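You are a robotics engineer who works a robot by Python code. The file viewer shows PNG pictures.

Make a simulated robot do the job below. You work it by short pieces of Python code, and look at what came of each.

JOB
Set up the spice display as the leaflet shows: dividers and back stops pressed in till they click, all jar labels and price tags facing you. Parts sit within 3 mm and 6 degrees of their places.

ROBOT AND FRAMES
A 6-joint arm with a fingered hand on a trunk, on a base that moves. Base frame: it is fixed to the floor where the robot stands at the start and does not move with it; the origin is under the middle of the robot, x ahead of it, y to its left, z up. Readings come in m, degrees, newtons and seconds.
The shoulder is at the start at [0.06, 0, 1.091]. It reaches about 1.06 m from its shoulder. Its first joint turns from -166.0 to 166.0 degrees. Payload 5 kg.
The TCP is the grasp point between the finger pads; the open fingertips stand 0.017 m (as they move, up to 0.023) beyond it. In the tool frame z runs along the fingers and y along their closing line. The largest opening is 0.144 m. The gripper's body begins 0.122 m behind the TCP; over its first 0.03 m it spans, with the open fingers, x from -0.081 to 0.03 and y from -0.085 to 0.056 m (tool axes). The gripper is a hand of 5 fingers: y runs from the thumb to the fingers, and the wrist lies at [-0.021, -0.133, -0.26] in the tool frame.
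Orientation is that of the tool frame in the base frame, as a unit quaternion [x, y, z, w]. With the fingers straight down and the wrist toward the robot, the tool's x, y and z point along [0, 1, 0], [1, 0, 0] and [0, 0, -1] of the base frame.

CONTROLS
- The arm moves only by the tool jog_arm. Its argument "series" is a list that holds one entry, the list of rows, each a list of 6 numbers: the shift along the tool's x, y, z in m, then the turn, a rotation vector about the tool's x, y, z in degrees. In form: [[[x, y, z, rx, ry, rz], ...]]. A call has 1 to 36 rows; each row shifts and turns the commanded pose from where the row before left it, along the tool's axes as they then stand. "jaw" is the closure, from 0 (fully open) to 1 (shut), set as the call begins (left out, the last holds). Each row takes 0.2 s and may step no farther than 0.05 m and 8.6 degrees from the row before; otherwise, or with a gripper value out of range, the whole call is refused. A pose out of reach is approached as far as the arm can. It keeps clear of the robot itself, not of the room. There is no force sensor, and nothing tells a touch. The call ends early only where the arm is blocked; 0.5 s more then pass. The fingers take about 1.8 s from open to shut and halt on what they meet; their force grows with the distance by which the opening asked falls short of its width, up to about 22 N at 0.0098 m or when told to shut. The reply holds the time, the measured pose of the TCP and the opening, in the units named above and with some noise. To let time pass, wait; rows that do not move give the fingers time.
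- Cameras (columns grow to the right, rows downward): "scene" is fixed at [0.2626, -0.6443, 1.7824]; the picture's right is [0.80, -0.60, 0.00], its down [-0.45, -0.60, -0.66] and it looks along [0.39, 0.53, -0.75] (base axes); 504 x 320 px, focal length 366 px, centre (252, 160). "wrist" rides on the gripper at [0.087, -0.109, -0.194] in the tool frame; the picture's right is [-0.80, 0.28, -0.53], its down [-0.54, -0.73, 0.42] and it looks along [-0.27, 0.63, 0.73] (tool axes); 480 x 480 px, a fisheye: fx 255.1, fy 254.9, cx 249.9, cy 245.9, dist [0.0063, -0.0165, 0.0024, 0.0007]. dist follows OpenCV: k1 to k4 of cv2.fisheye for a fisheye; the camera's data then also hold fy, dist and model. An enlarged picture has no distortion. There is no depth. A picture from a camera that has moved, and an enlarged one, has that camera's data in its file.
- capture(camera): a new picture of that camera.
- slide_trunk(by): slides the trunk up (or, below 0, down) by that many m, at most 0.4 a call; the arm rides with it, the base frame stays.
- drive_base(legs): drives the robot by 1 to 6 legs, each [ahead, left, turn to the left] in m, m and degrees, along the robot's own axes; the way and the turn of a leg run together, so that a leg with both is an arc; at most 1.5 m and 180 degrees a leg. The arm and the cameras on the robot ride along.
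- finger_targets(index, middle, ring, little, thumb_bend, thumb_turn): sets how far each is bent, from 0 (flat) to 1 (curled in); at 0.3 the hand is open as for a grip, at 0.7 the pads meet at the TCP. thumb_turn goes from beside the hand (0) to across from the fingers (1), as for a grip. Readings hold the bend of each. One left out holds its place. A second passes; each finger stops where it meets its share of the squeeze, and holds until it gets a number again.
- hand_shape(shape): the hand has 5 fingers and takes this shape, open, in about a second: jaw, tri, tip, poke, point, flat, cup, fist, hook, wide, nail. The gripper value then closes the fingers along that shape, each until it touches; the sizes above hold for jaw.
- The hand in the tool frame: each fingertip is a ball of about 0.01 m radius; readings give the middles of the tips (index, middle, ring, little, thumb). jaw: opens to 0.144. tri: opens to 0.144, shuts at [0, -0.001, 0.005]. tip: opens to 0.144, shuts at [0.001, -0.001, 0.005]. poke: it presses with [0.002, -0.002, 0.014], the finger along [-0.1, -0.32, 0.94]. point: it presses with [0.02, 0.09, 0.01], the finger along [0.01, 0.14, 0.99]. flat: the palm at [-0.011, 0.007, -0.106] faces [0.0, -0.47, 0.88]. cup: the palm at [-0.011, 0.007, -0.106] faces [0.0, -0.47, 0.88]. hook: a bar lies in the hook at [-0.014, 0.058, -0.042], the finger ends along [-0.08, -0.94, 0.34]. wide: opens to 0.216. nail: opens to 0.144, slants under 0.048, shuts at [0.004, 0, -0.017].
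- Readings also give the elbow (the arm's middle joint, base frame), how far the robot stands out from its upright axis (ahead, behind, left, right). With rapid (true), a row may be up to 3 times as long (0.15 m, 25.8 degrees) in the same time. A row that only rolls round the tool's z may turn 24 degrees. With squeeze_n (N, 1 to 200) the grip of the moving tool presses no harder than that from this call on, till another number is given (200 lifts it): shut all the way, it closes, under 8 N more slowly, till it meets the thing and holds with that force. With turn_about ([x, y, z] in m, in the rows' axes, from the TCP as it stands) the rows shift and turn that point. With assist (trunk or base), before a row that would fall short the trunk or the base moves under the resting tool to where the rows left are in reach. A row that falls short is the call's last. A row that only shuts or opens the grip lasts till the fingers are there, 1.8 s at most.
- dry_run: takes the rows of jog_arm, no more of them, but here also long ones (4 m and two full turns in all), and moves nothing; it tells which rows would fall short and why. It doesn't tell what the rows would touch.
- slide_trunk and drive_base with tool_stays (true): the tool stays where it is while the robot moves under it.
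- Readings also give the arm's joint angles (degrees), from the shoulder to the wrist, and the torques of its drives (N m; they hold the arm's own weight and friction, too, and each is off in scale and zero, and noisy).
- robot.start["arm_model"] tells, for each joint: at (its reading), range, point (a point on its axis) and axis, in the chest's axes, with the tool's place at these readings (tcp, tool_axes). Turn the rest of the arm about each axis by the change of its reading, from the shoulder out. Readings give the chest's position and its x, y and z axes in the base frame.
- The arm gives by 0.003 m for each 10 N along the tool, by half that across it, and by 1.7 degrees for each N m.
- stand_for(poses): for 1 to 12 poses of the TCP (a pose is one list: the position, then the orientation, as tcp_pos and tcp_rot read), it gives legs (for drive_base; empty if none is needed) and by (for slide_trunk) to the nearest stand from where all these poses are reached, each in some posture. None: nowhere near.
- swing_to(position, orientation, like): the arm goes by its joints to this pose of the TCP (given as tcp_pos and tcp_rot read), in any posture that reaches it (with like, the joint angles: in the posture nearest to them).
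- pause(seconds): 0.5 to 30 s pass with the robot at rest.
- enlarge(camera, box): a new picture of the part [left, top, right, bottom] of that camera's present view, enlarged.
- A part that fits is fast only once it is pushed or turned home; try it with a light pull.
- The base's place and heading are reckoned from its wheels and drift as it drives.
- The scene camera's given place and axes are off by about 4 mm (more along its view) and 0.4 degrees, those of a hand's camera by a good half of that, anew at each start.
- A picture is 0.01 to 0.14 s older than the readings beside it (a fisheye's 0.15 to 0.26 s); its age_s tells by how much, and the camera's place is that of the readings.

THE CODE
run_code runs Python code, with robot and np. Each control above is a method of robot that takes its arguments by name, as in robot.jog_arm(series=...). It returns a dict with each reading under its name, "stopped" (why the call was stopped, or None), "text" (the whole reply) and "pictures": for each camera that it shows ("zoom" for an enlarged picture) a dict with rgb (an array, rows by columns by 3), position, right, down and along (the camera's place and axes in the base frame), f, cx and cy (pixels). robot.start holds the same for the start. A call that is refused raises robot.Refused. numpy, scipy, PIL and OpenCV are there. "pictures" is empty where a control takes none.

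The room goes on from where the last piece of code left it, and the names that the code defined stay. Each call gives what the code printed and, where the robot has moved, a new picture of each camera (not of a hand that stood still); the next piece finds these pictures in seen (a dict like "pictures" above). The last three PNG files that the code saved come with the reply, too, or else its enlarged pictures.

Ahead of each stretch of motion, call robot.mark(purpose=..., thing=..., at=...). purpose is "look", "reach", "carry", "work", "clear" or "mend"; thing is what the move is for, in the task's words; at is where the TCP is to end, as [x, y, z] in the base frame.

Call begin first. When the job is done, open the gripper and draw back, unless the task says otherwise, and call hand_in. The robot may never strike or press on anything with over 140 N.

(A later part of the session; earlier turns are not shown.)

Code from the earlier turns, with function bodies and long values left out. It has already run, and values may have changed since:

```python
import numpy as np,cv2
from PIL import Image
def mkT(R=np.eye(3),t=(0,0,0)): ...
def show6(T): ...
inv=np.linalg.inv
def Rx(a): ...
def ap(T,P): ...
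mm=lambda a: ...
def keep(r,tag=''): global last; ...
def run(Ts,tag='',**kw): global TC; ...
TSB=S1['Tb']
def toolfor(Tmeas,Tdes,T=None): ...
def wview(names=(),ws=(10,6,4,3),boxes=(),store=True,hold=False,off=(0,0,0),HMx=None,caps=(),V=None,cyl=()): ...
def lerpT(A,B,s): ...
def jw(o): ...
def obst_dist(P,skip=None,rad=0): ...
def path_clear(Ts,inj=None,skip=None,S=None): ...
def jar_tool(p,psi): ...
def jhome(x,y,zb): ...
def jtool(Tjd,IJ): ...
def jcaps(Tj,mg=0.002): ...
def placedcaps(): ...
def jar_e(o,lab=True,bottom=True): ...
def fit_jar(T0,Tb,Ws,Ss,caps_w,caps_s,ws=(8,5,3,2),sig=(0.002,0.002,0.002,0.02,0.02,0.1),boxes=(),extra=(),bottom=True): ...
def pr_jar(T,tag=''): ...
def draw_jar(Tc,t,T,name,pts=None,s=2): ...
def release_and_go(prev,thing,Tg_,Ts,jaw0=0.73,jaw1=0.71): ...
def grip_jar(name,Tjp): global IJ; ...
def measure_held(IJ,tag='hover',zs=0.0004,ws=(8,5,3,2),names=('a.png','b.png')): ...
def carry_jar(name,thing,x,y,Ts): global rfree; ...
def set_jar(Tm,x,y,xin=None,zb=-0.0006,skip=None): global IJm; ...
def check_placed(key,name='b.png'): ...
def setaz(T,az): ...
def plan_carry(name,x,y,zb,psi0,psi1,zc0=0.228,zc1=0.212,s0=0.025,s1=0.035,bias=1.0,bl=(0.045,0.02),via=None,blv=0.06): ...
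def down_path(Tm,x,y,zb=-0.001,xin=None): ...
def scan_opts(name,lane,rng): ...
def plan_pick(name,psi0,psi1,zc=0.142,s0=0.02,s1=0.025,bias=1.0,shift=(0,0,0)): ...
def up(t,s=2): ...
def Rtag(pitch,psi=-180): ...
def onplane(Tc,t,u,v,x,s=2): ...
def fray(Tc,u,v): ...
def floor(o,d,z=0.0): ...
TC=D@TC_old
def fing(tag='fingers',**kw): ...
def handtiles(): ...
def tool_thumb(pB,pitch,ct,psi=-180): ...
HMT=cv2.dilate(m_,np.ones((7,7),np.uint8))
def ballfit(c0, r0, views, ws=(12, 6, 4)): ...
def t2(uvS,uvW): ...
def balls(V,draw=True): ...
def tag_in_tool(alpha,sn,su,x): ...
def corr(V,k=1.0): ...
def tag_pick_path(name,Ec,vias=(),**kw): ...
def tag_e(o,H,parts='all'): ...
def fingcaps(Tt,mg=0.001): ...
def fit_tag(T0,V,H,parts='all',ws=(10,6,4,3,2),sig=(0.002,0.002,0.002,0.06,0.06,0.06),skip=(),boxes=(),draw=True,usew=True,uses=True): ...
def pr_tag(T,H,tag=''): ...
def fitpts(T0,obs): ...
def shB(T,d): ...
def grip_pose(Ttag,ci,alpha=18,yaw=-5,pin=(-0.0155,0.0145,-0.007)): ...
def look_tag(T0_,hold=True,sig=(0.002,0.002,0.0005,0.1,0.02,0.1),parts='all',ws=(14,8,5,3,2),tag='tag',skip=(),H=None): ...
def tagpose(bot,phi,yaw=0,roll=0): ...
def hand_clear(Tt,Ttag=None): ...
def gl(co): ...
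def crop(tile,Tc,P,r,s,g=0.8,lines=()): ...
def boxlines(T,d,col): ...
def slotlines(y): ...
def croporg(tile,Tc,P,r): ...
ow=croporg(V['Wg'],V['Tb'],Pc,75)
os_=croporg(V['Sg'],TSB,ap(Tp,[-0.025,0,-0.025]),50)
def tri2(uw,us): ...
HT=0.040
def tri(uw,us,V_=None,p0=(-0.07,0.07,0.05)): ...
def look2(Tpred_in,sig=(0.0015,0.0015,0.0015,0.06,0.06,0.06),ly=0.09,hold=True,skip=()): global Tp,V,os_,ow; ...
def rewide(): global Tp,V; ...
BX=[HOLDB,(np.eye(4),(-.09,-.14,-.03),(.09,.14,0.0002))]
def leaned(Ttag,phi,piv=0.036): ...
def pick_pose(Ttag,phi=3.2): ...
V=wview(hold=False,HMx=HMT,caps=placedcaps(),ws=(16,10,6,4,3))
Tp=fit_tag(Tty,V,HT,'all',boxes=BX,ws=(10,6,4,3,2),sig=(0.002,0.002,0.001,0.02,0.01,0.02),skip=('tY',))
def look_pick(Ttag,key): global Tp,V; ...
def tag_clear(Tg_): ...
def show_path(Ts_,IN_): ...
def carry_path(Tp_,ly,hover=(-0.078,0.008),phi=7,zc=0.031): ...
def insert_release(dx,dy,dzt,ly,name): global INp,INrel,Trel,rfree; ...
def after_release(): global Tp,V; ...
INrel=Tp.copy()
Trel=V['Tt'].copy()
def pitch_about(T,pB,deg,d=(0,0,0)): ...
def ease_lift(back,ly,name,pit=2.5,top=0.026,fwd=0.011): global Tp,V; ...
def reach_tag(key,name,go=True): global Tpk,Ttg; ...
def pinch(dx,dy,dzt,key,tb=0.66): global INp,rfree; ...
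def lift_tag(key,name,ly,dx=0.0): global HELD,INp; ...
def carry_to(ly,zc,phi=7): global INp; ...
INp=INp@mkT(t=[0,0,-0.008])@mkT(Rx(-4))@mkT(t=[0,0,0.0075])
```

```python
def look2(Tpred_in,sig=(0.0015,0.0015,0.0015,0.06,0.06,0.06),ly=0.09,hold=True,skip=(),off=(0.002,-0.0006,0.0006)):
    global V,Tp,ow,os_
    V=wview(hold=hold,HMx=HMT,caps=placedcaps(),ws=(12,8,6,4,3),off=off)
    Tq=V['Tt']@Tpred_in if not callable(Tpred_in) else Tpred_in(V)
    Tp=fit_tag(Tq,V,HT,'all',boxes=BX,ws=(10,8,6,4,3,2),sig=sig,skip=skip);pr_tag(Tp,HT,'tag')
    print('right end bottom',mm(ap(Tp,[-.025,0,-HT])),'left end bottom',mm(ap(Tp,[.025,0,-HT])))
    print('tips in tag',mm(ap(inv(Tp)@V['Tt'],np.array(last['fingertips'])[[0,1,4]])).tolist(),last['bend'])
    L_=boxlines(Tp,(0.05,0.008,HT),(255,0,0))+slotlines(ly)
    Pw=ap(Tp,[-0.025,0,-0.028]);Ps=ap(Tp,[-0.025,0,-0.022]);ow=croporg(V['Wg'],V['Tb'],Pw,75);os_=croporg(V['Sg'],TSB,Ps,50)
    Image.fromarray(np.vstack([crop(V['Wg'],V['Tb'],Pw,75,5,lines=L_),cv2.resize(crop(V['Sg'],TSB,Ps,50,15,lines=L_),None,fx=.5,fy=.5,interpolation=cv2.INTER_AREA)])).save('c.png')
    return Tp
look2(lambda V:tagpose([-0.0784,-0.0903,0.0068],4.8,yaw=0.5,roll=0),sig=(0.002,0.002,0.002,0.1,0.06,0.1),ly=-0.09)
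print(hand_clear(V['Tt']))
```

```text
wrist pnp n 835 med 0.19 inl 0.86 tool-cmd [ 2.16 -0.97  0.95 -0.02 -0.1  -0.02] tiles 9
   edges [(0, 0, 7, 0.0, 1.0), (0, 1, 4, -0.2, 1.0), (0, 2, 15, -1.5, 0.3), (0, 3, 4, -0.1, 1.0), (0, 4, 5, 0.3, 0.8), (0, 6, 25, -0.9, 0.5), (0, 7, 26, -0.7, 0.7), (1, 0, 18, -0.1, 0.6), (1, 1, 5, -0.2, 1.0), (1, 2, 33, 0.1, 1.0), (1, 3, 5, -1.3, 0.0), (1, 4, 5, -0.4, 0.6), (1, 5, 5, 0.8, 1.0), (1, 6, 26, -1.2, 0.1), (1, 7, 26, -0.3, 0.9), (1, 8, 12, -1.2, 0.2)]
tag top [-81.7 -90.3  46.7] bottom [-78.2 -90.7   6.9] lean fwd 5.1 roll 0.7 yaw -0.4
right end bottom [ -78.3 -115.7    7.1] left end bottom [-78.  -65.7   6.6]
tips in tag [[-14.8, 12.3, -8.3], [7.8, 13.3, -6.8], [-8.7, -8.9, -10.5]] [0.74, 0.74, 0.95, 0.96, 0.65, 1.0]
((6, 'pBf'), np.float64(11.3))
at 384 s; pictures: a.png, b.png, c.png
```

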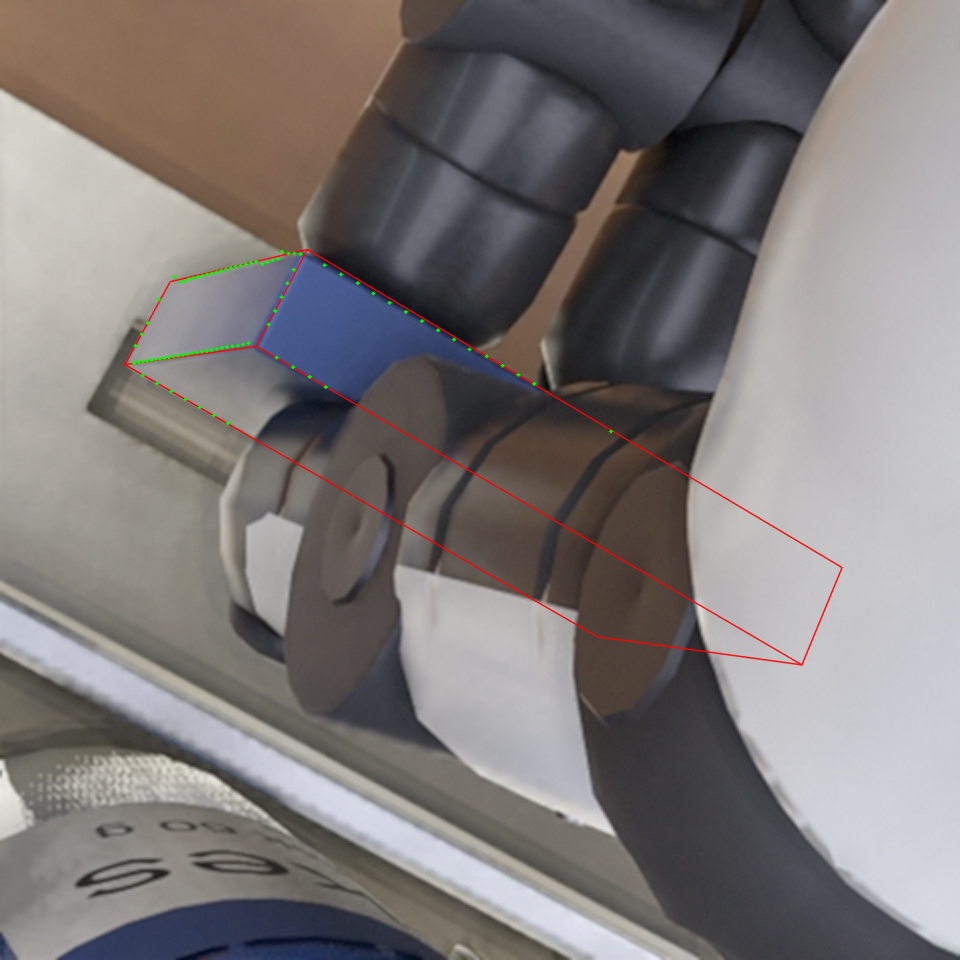

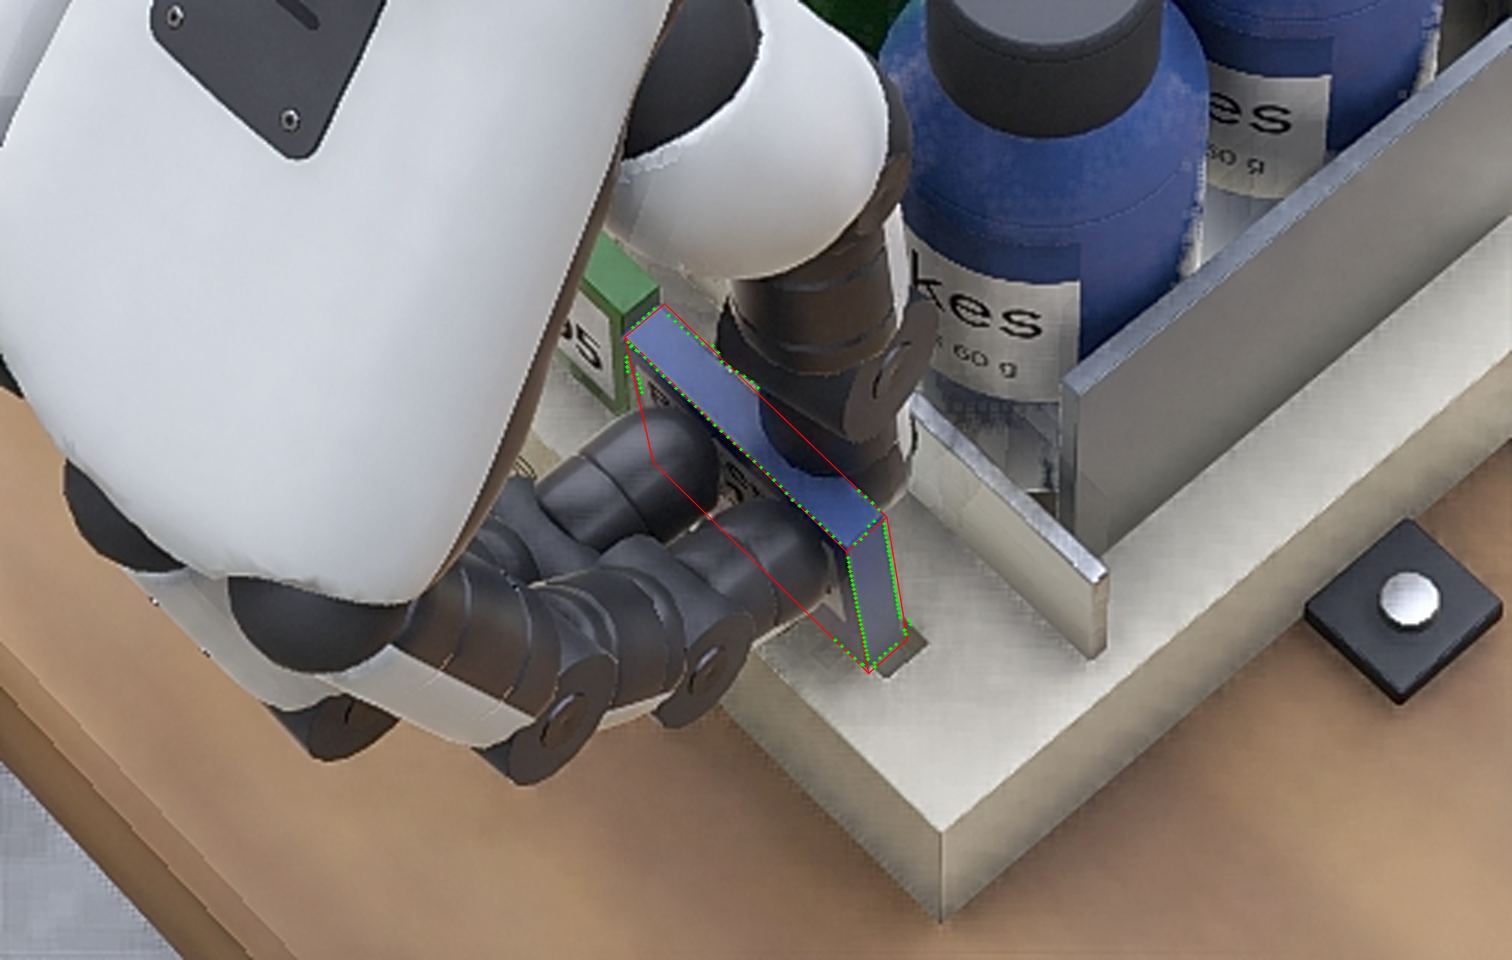

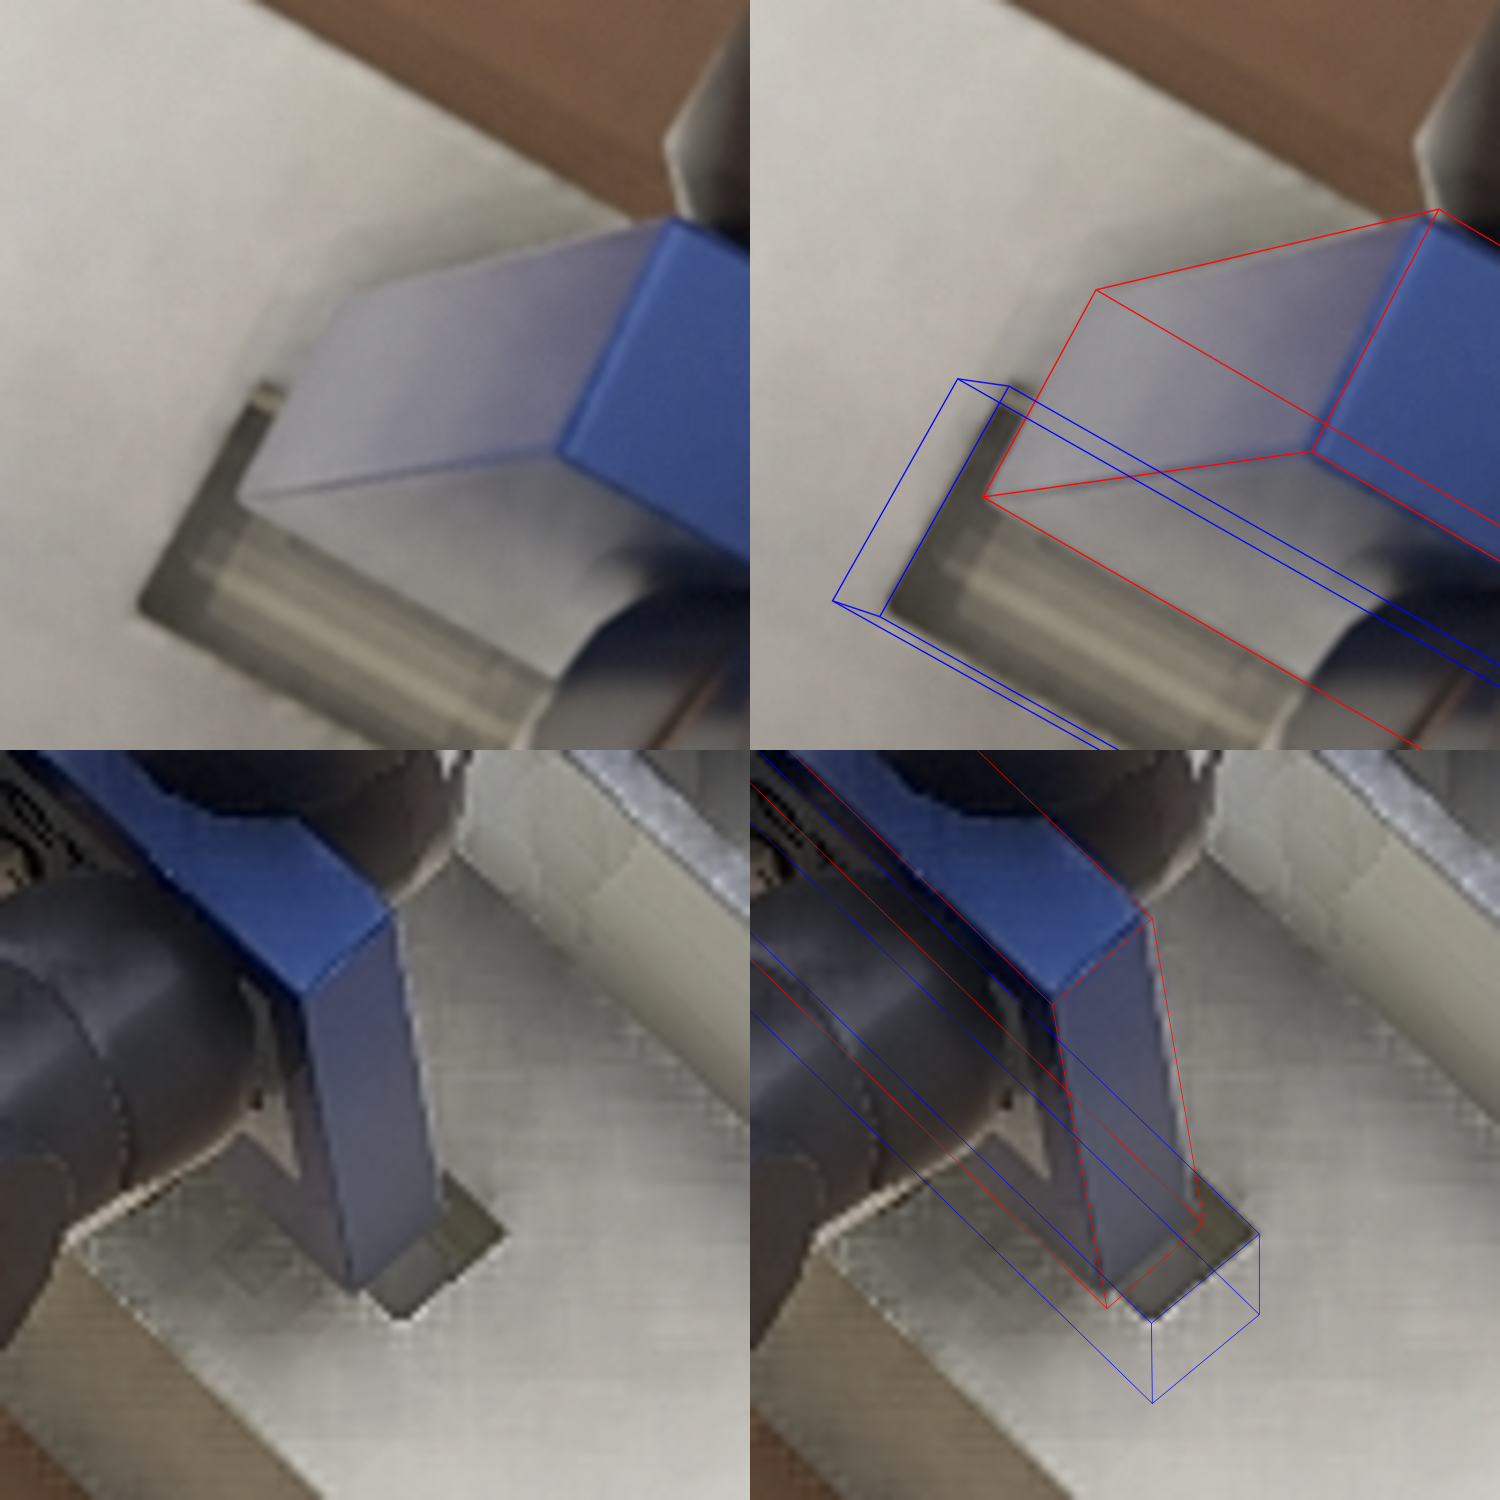

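```python
Tm=tagpose([-0.0783,-0.0907,0.0075],5.0,yaw=0.0,roll=0.4)
Td=tagpose([-0.0743,-0.0906,0.0033],6.5,roll=-0.2)
Tg=toolfor(Tm,Td);INp=inv(V['Tt'])@Tm
Ts=[shB(lerpT(TC,Tg,0.6),[0,0,0.001]),Tg,Tg,Tg]
run(Ts,'align')
look2(INp,ly=-0.09);print('in-hand change',show6(inv(INp)@inv(V['Tt'])@Tp),hand_clear(V['Tt']))
```

```text
align t 385.3 stopped None read-cmd(tool) [ 1.93  1.81 -2.43  0.28  0.12  0.17] w 0.007 q [ 45.2  40.6  75.3 -39.3  84.  110.9] chest z 1.091
wrist pnp n 751 med 0.23 inl 0.81 tool-cmd [ 2.16 -0.6   0.17  0.19  0.    0.03] tiles 8
   edges [(0, 0, 7, 0.2, 1.0), (0, 1, 4, -1.7, 0.0), (0, 2, 14, -0.2, 0.7), (0, 3, 5, 0.0, 1.0), (0, 4, 5, 0.0, 1.0), (0, 6, 25, -0.8, 0.6), (0, 7, 26, -0.7, 0.7), (1, 0, 18, -0.5, 0.6), (1, 1, 7, 1.9, 0.1), (1, 2, 33, -0.2, 1.0), (1, 3, 5, 2.5, 0.0), (1, 4, 5, -1.1, 0.4), (1, 5, 5, 0.1, 1.0), (1, 6, 26, -0.7, 1.0), (1, 7, 26, -0.5, 0.8), (1, 8, 11, -1.9, 0.1)]
tag top [-79.3 -90.9  43.2] bottom [-74.6 -90.6   3.4] lean fwd 6.7 roll -0.4 yaw -0.3
right end bottom [ -74.8 -115.6    3.2] left end bottom [-74.5 -65.6   3.6]
tips in tag [[-14.5, 12.4, -8.3], [8.1, 13.4, -7.0], [-8.4, -8.8, -10.5]] [0.74, 0.74, 0.95, 0.96, 0.65, 1.0]
in-hand change [-0.19 -0.15 -0.53  0.04 -0.3  -0.24] ((4, 'pBf'), np.float64(7.3))
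at 385 s; pictures: scene, wrist, a.png, b.png, c.png
```

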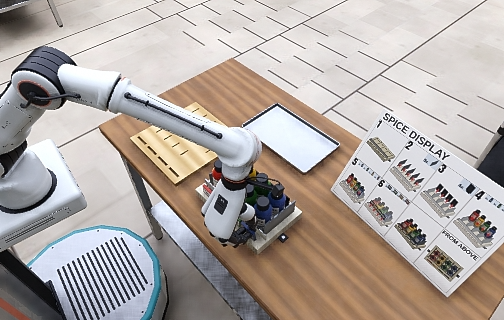

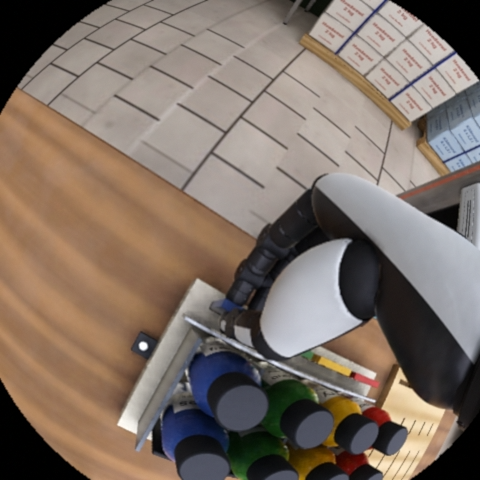

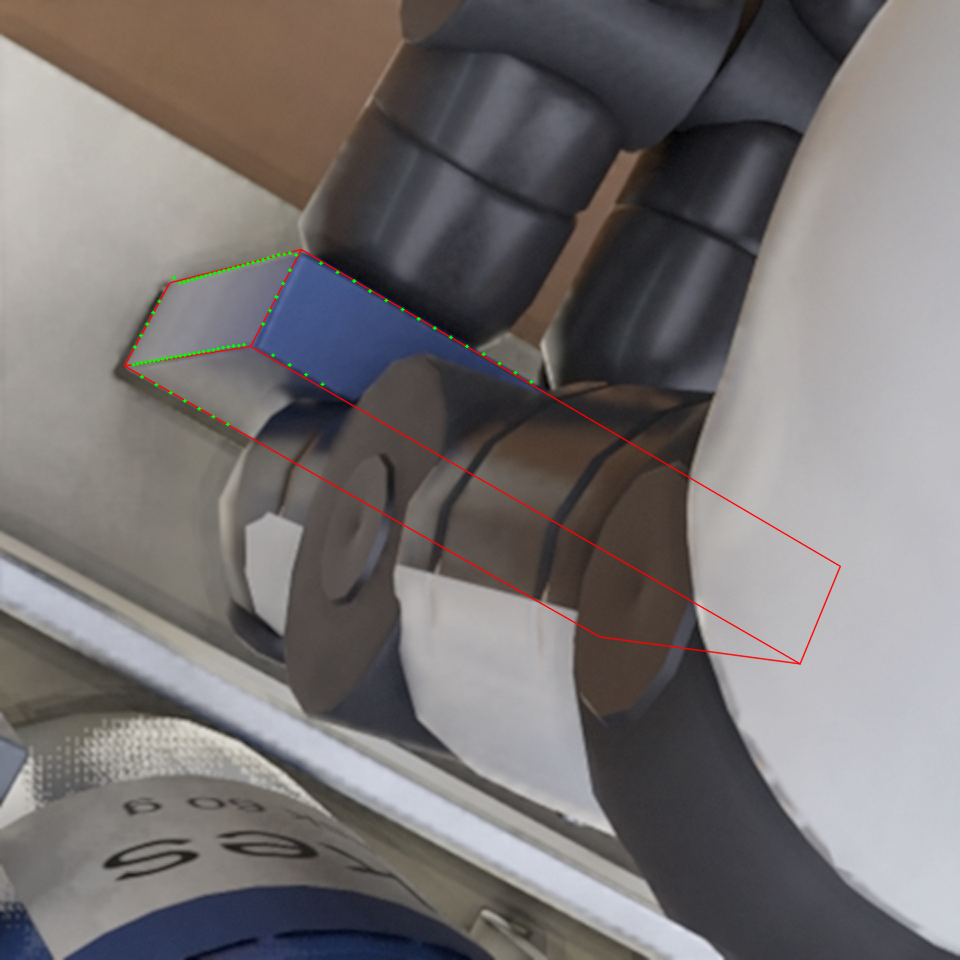

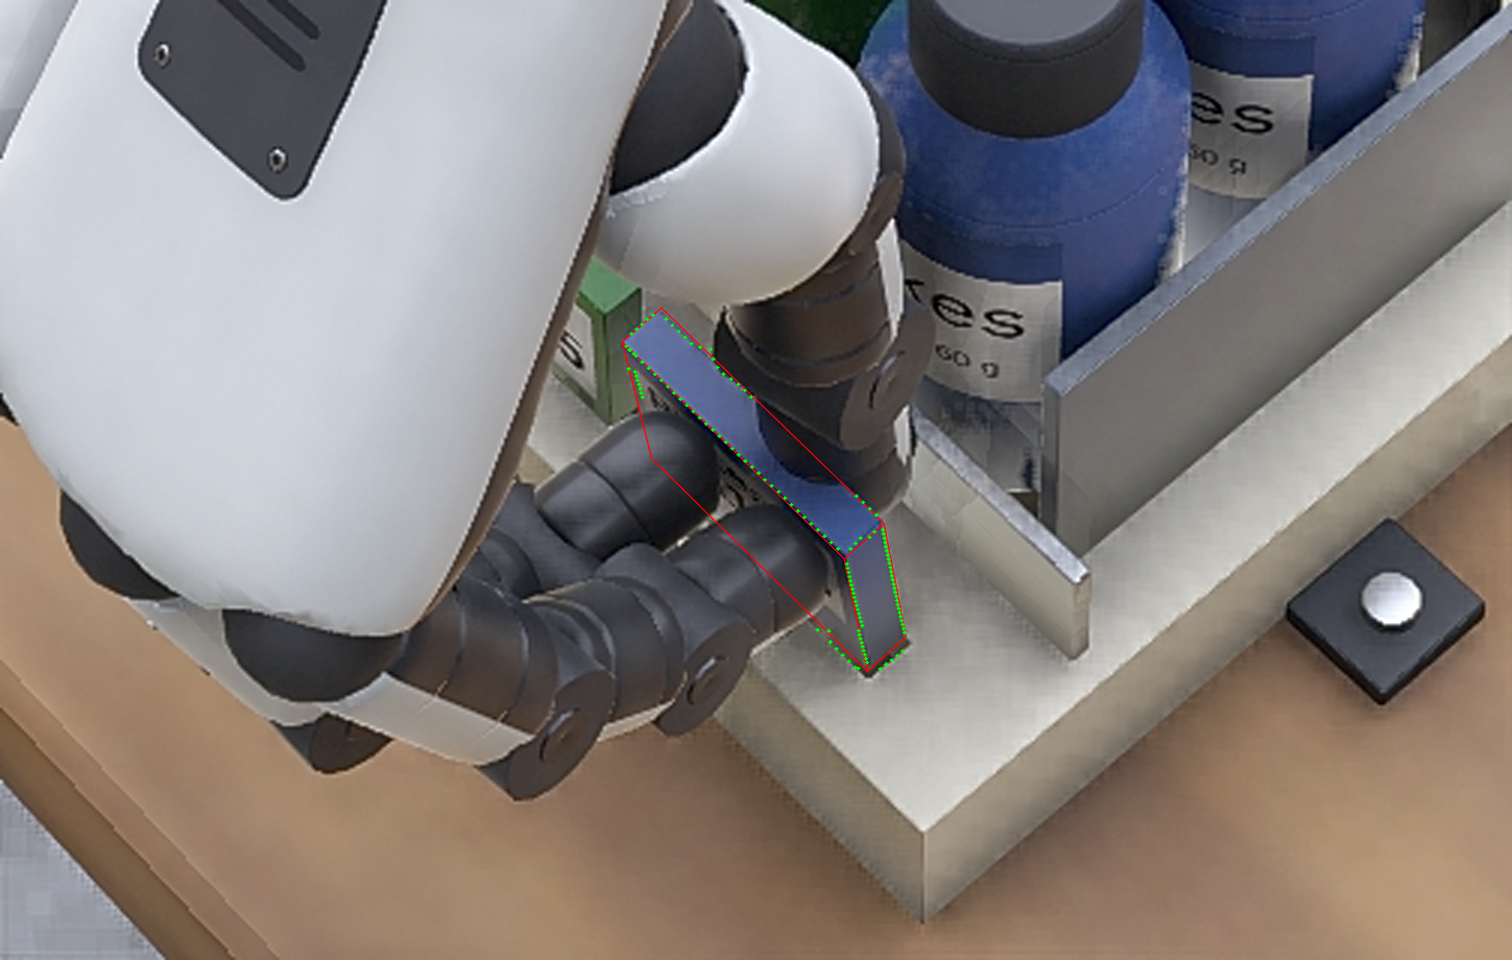

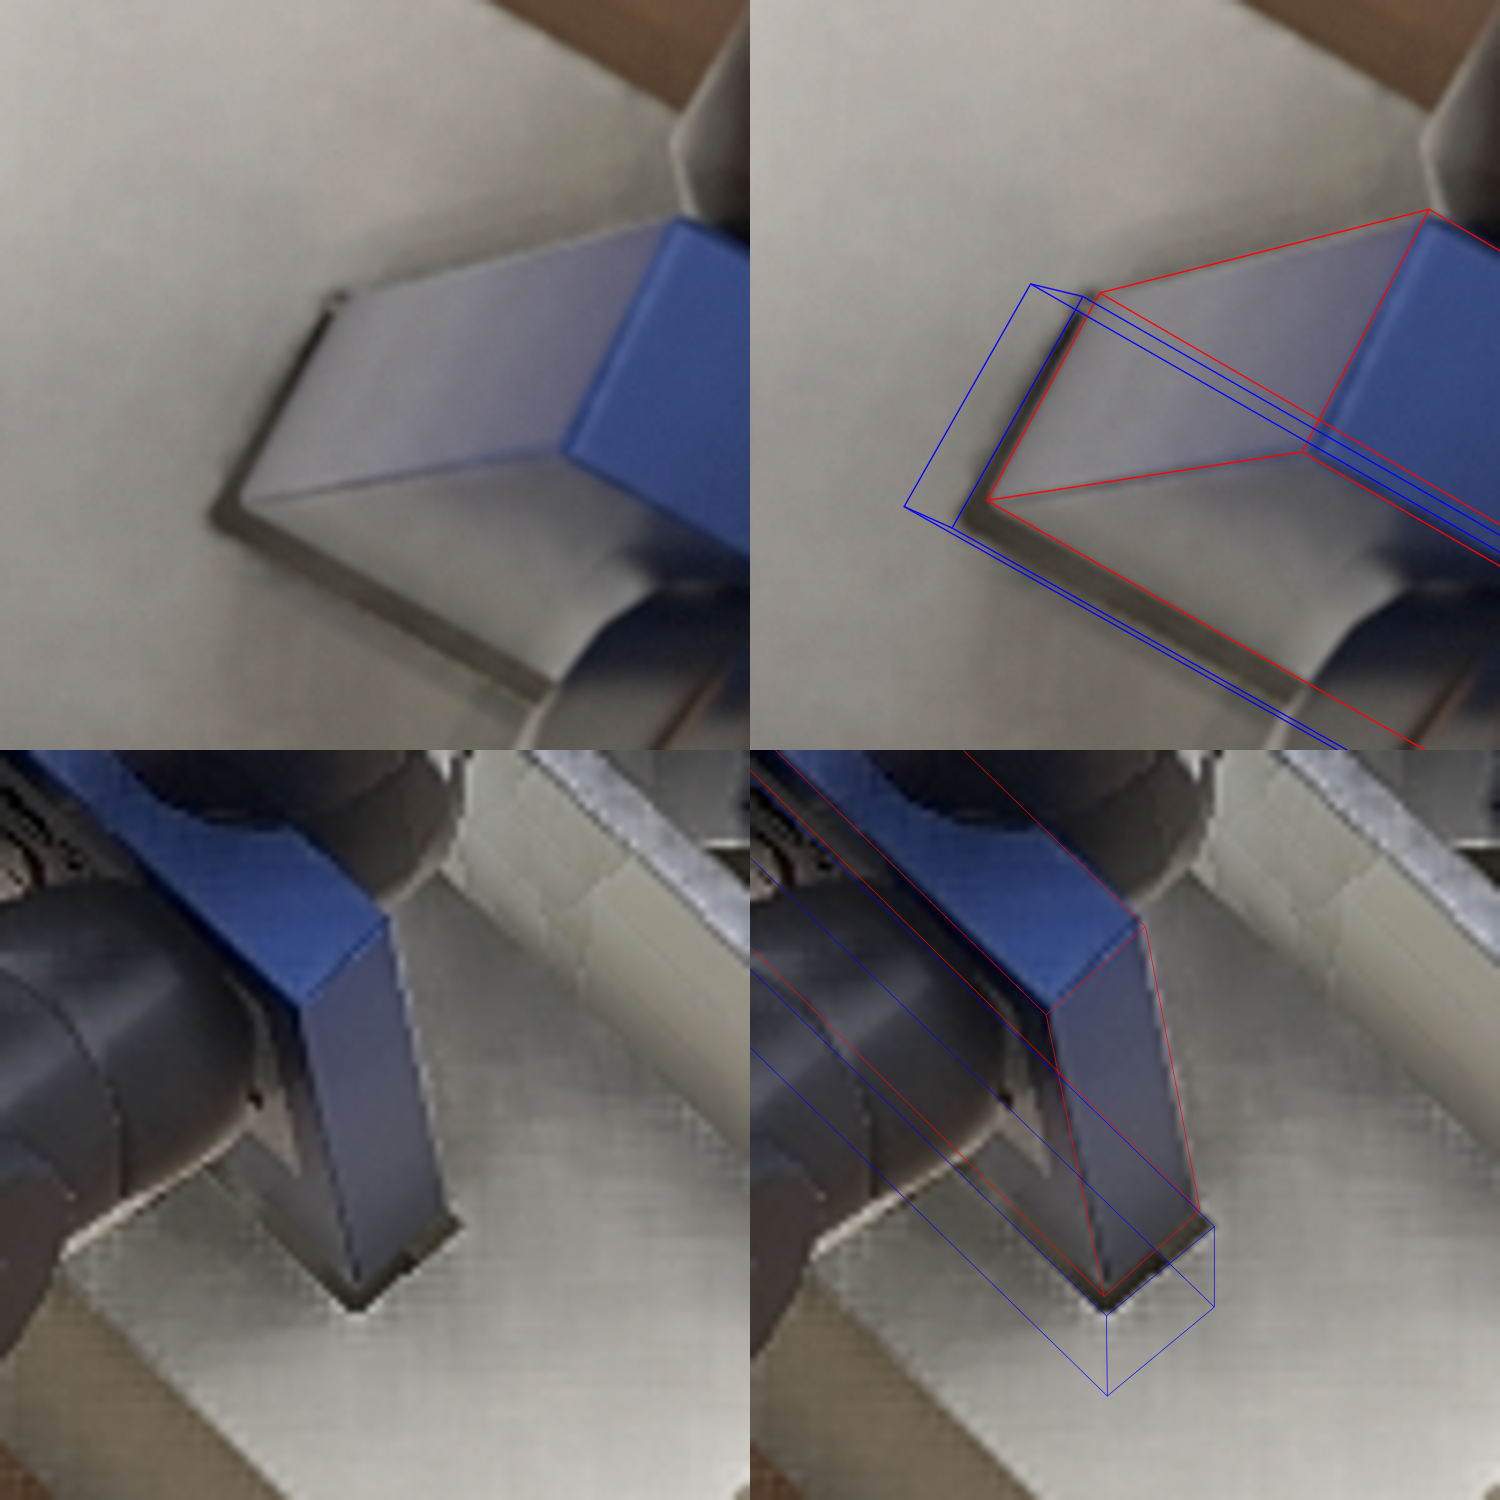

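```python
def after_release():
    global V,Tp
    V=wview(hold=True,HMx=HMT,caps=placedcaps(),ws=(20,14,10,6,4,3),off=(0.002,-0.0022,0.0004))
    Tp=fit_tag(INrel,V,HT,'all',boxes=BX,ws=(14,8,6,4,3,2),sig=(0.002,0.002,0.003,0.08,0.06,0.03));pr_tag(Tp,HT,'tag')
    print('tips in tag',mm(ap(inv(Tp)@V['Tt'],np.array(last['fingertips'])[[0,1,4]])).tolist(),hand_clear(V['Tt']),'hand moved (B)',mm(V['Tt'][:3,3]-Trel[:3,3]))
    print('tips in B',mm(ap(V['Tt'],np.array(last['fingertips'])[[0,1,4]])).tolist())
insert_release(0.00045,0.0007,0.0098,-0.09,'blue price tag')
```

```text
insert t 387.0 stopped None read-cmd(tool) [ 1.9   1.92 -2.59  0.28  0.12  0.17] w 0.007 q [ 45.1  41.3  75.6 -39.   82.9 111.7] chest z 1.091
force [0.4 0.6 0.5]
wrist pnp n 703 med 0.18 inl 0.86 tool-cmd [ 2.34 -1.61 -0.55  0.12  0.01  0.04] tiles 8
   edges [(0, 1, 4, -1.0, 0.5), (0, 2, 15, -0.0, 0.8), (0, 4, 5, 0.1, 1.0), (0, 6, 21, -0.9, 0.5), (0, 7, 23, -0.5, 0.6), (1, 0, 18, -0.2, 0.8), (1, 2, 33, -0.0, 1.0), (1, 4, 5, 0.1, 0.8), (1, 5, 5, -0.3, 1.0), (1, 6, 23, -0.8, 0.6), (1, 7, 23, -0.3, 0.9), (1, 8, 13, -0.5, 0.7)]
tag top [-77.8 -90.1  34. ] bottom [-73.9 -90.1  -5.8] lean fwd 5.7 roll -0.1 yaw -0.3
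right end bottom [ -74.  -115.1   -5.9] left end bottom [-73.8 -65.1  -5.8]
tips in tag [[-14.5, 12.3, -8.2], [8.0, 13.2, -6.8], [-8.5, -9.0, -9.9]] [0.74, 0.74, 0.95, 0.96, 0.65, 1.0]
in-hand change [ 0.14  0.03 -0.43  0.93  0.32  0.04]
release t 388.3 None w 0.0229 [0.68, 0.69, 0.95, 0.96, 0.64, 1.0] [[7.4, 15.9, 4.7], [-15.6, 14.4, 3.1], [-34.6, -10.0, -79.1], [-51.4, -11.5, -88.5], [0.9, -21.5, 4.5]]
force [-1.1  1.  -0. ]
wrist pnp n 792 med 0.19 inl 0.83 tool-cmd [ 1.9  -1.56  0.57  0.12 -0.01  0.05] tiles 9
   edges [(0, 1, 6, -0.9, 0.8), (0, 2, 21, -0.2, 1.0), (0, 4, 5, 0.1, 1.0), (0, 6, 23, -0.6, 0.8), (0, 7, 23, -0.8, 0.7), (1, 0, 21, -0.3, 0.9), (1, 2, 33, -0.4, 1.0), (1, 4, 5, -1.0, 0.6), (1, 5, 5, -0.3, 1.0), (1, 6, 23, -0.6, 1.0), (1, 7, 22, -0.2, 0.8), (1, 8, 23, -0.2, 0.5)]
tag top [-79.  -90.   33.7] bottom [-73.7 -90.   -6. ] lean fwd 7.6 roll -0.2 yaw -0.5
tips in tag [[-15.2, 25.2, -19.4], [7.8, 24.6, -19.3], [-7.3, -10.8, -10.4]] ((1, 'pBf'), np.float64(2.1)) hand moved (B) [ 0.4  0.4 -1.1]
tips in B [[-101.6, -105.0, 11.0], [-100.8, -81.9, 11.3], [-67.0, -97.4, 24.8]]
at 388 s; pictures: scene, wrist, c.png, a.png, b.png
```

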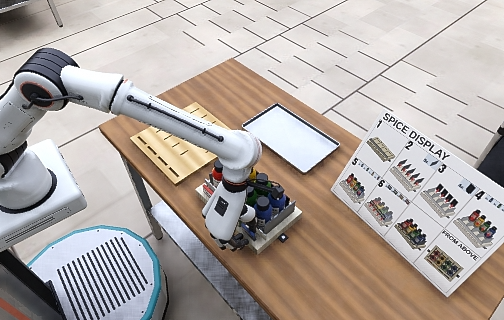

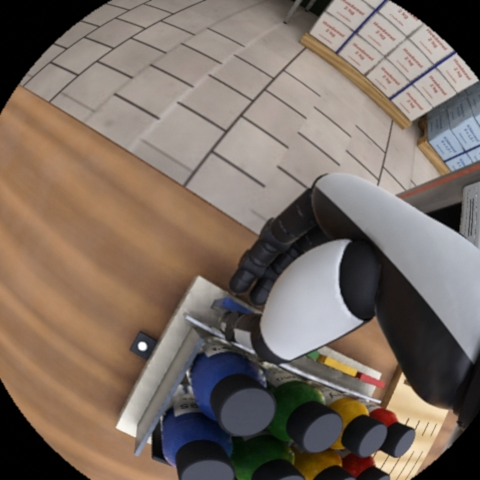

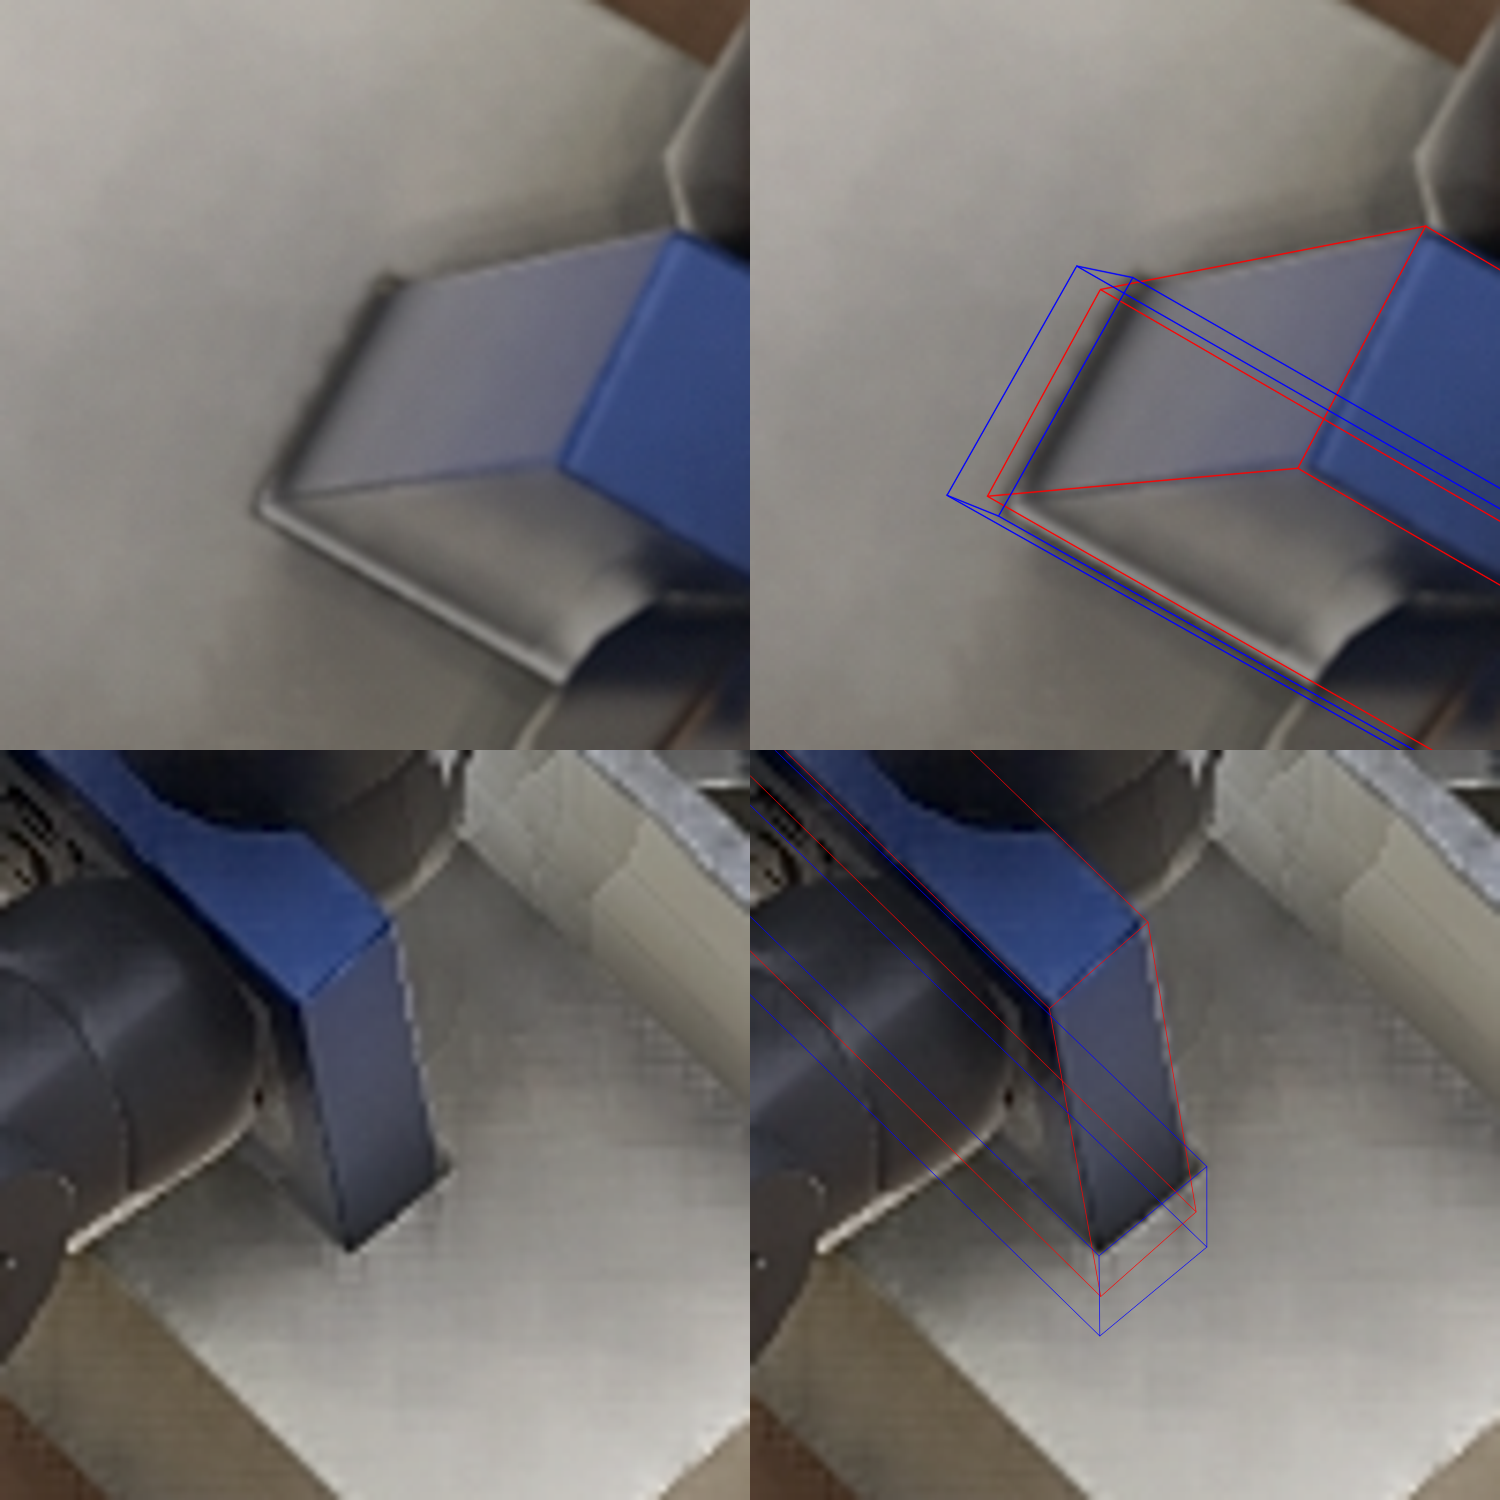

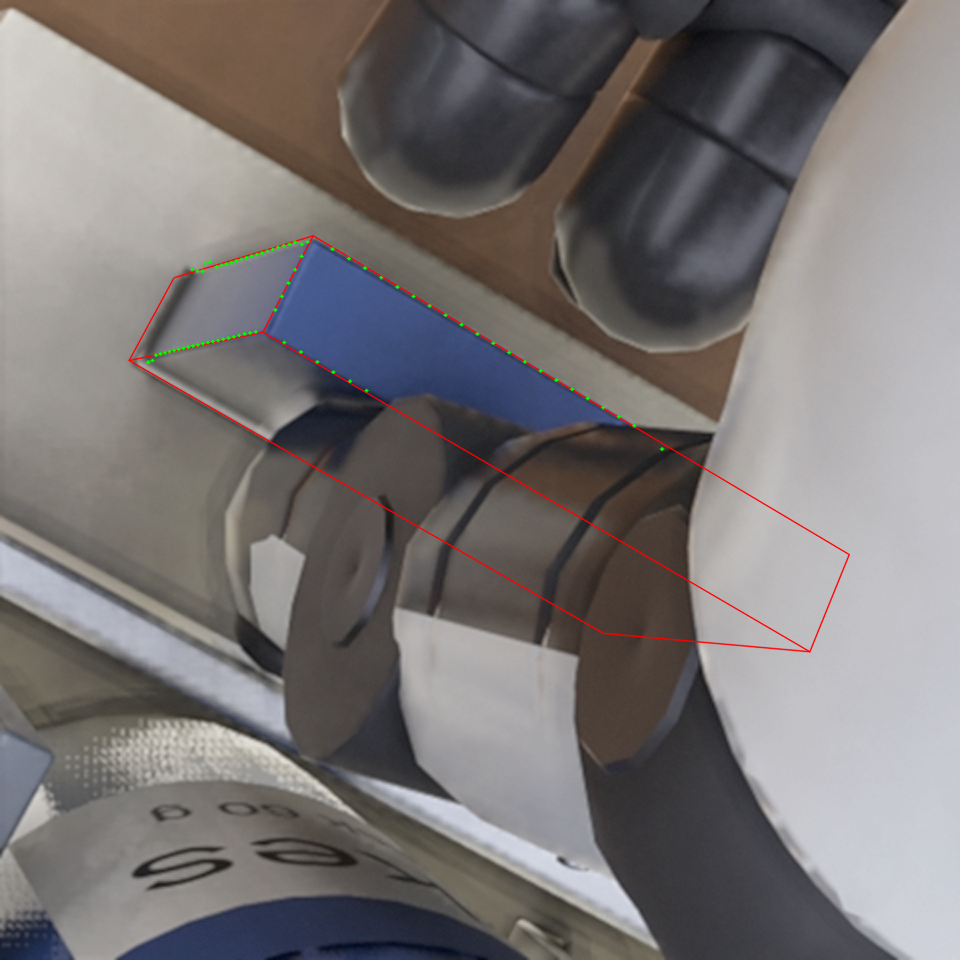

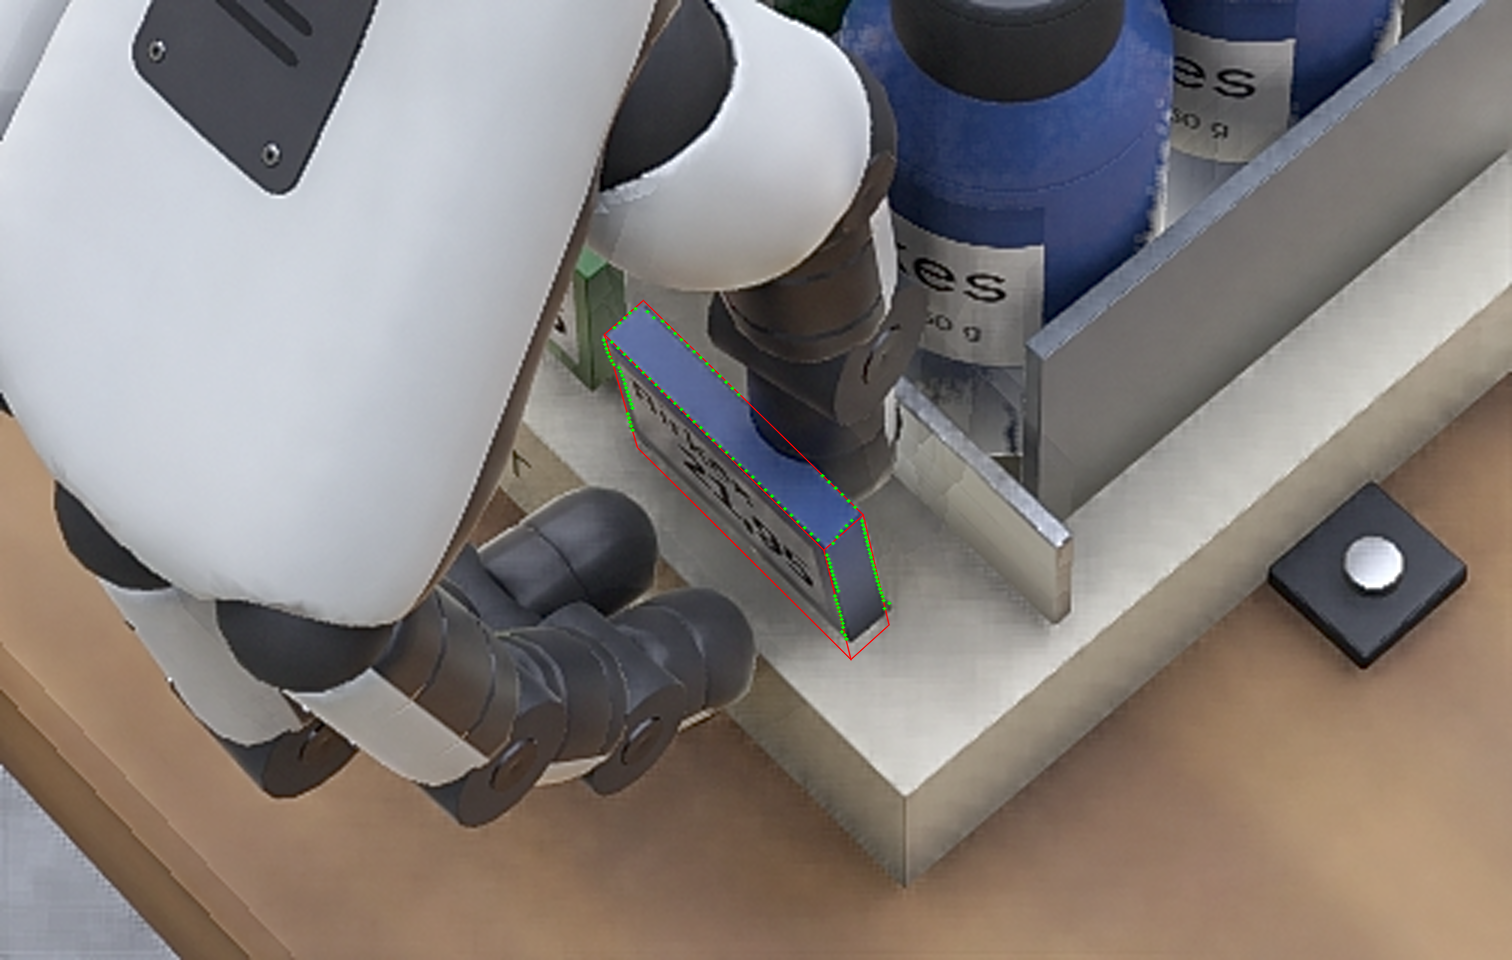

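```python
ease_lift(0.0009,-0.09,'blue',pit=2.0,top=0.024,fwd=0.010)
```

```text
pitch 22.0 -> 24.0
clear t 390.4 stopped None read-cmd(tool) [ 0.88  2.6  -3.64 -0.05 -0.12  0.28] w 0.0204 q [ 46.2  37.5  78.3 -37.4  82.3 110.1] chest z 1.091
[  1.2 -18.2   2.5] [0.66, 0.67, 0.95, 0.96, 0.67, 1.0]
wrist pnp n 960 med 0.24 inl 0.81 tool-cmd [ 1.25 -0.74 -0.58  0.03 -0.09  0.06] tiles 10
   edges [(0, 0, 11, -0.1, 0.5), (0, 1, 7, -0.8, 0.6), (0, 3, 5, 0.4, 0.8), (0, 5, 21, 0.7, 0.6), (0, 6, 21, 0.1, 1.0), (1, 0, 10, 0.0, 1.0), (1, 2, 6, 1.0, 0.3), (1, 4, 5, -0.6, 0.8), (1, 5, 1, 0.5, 1.0), (1, 6, 21, -0.4, 1.0), (1, 7, 18, -1.4, 0.4), (1, 8, 21, -0.2, 0.7)]
blue top [-73.2 -89.8  31.6] bottom [-72.8 -90.   -8.4] lean fwd 0.6 roll 0.2 yaw -2.5
tips in tag [[-15.0, 38.3, 1.4], [8.5, 40.4, 1.0], [-5.5, 7.5, 18.3]] ((15, 'pBf'), np.float64(26.6))
at 390 s; pictures: scene, wrist, a.png, b.png
```

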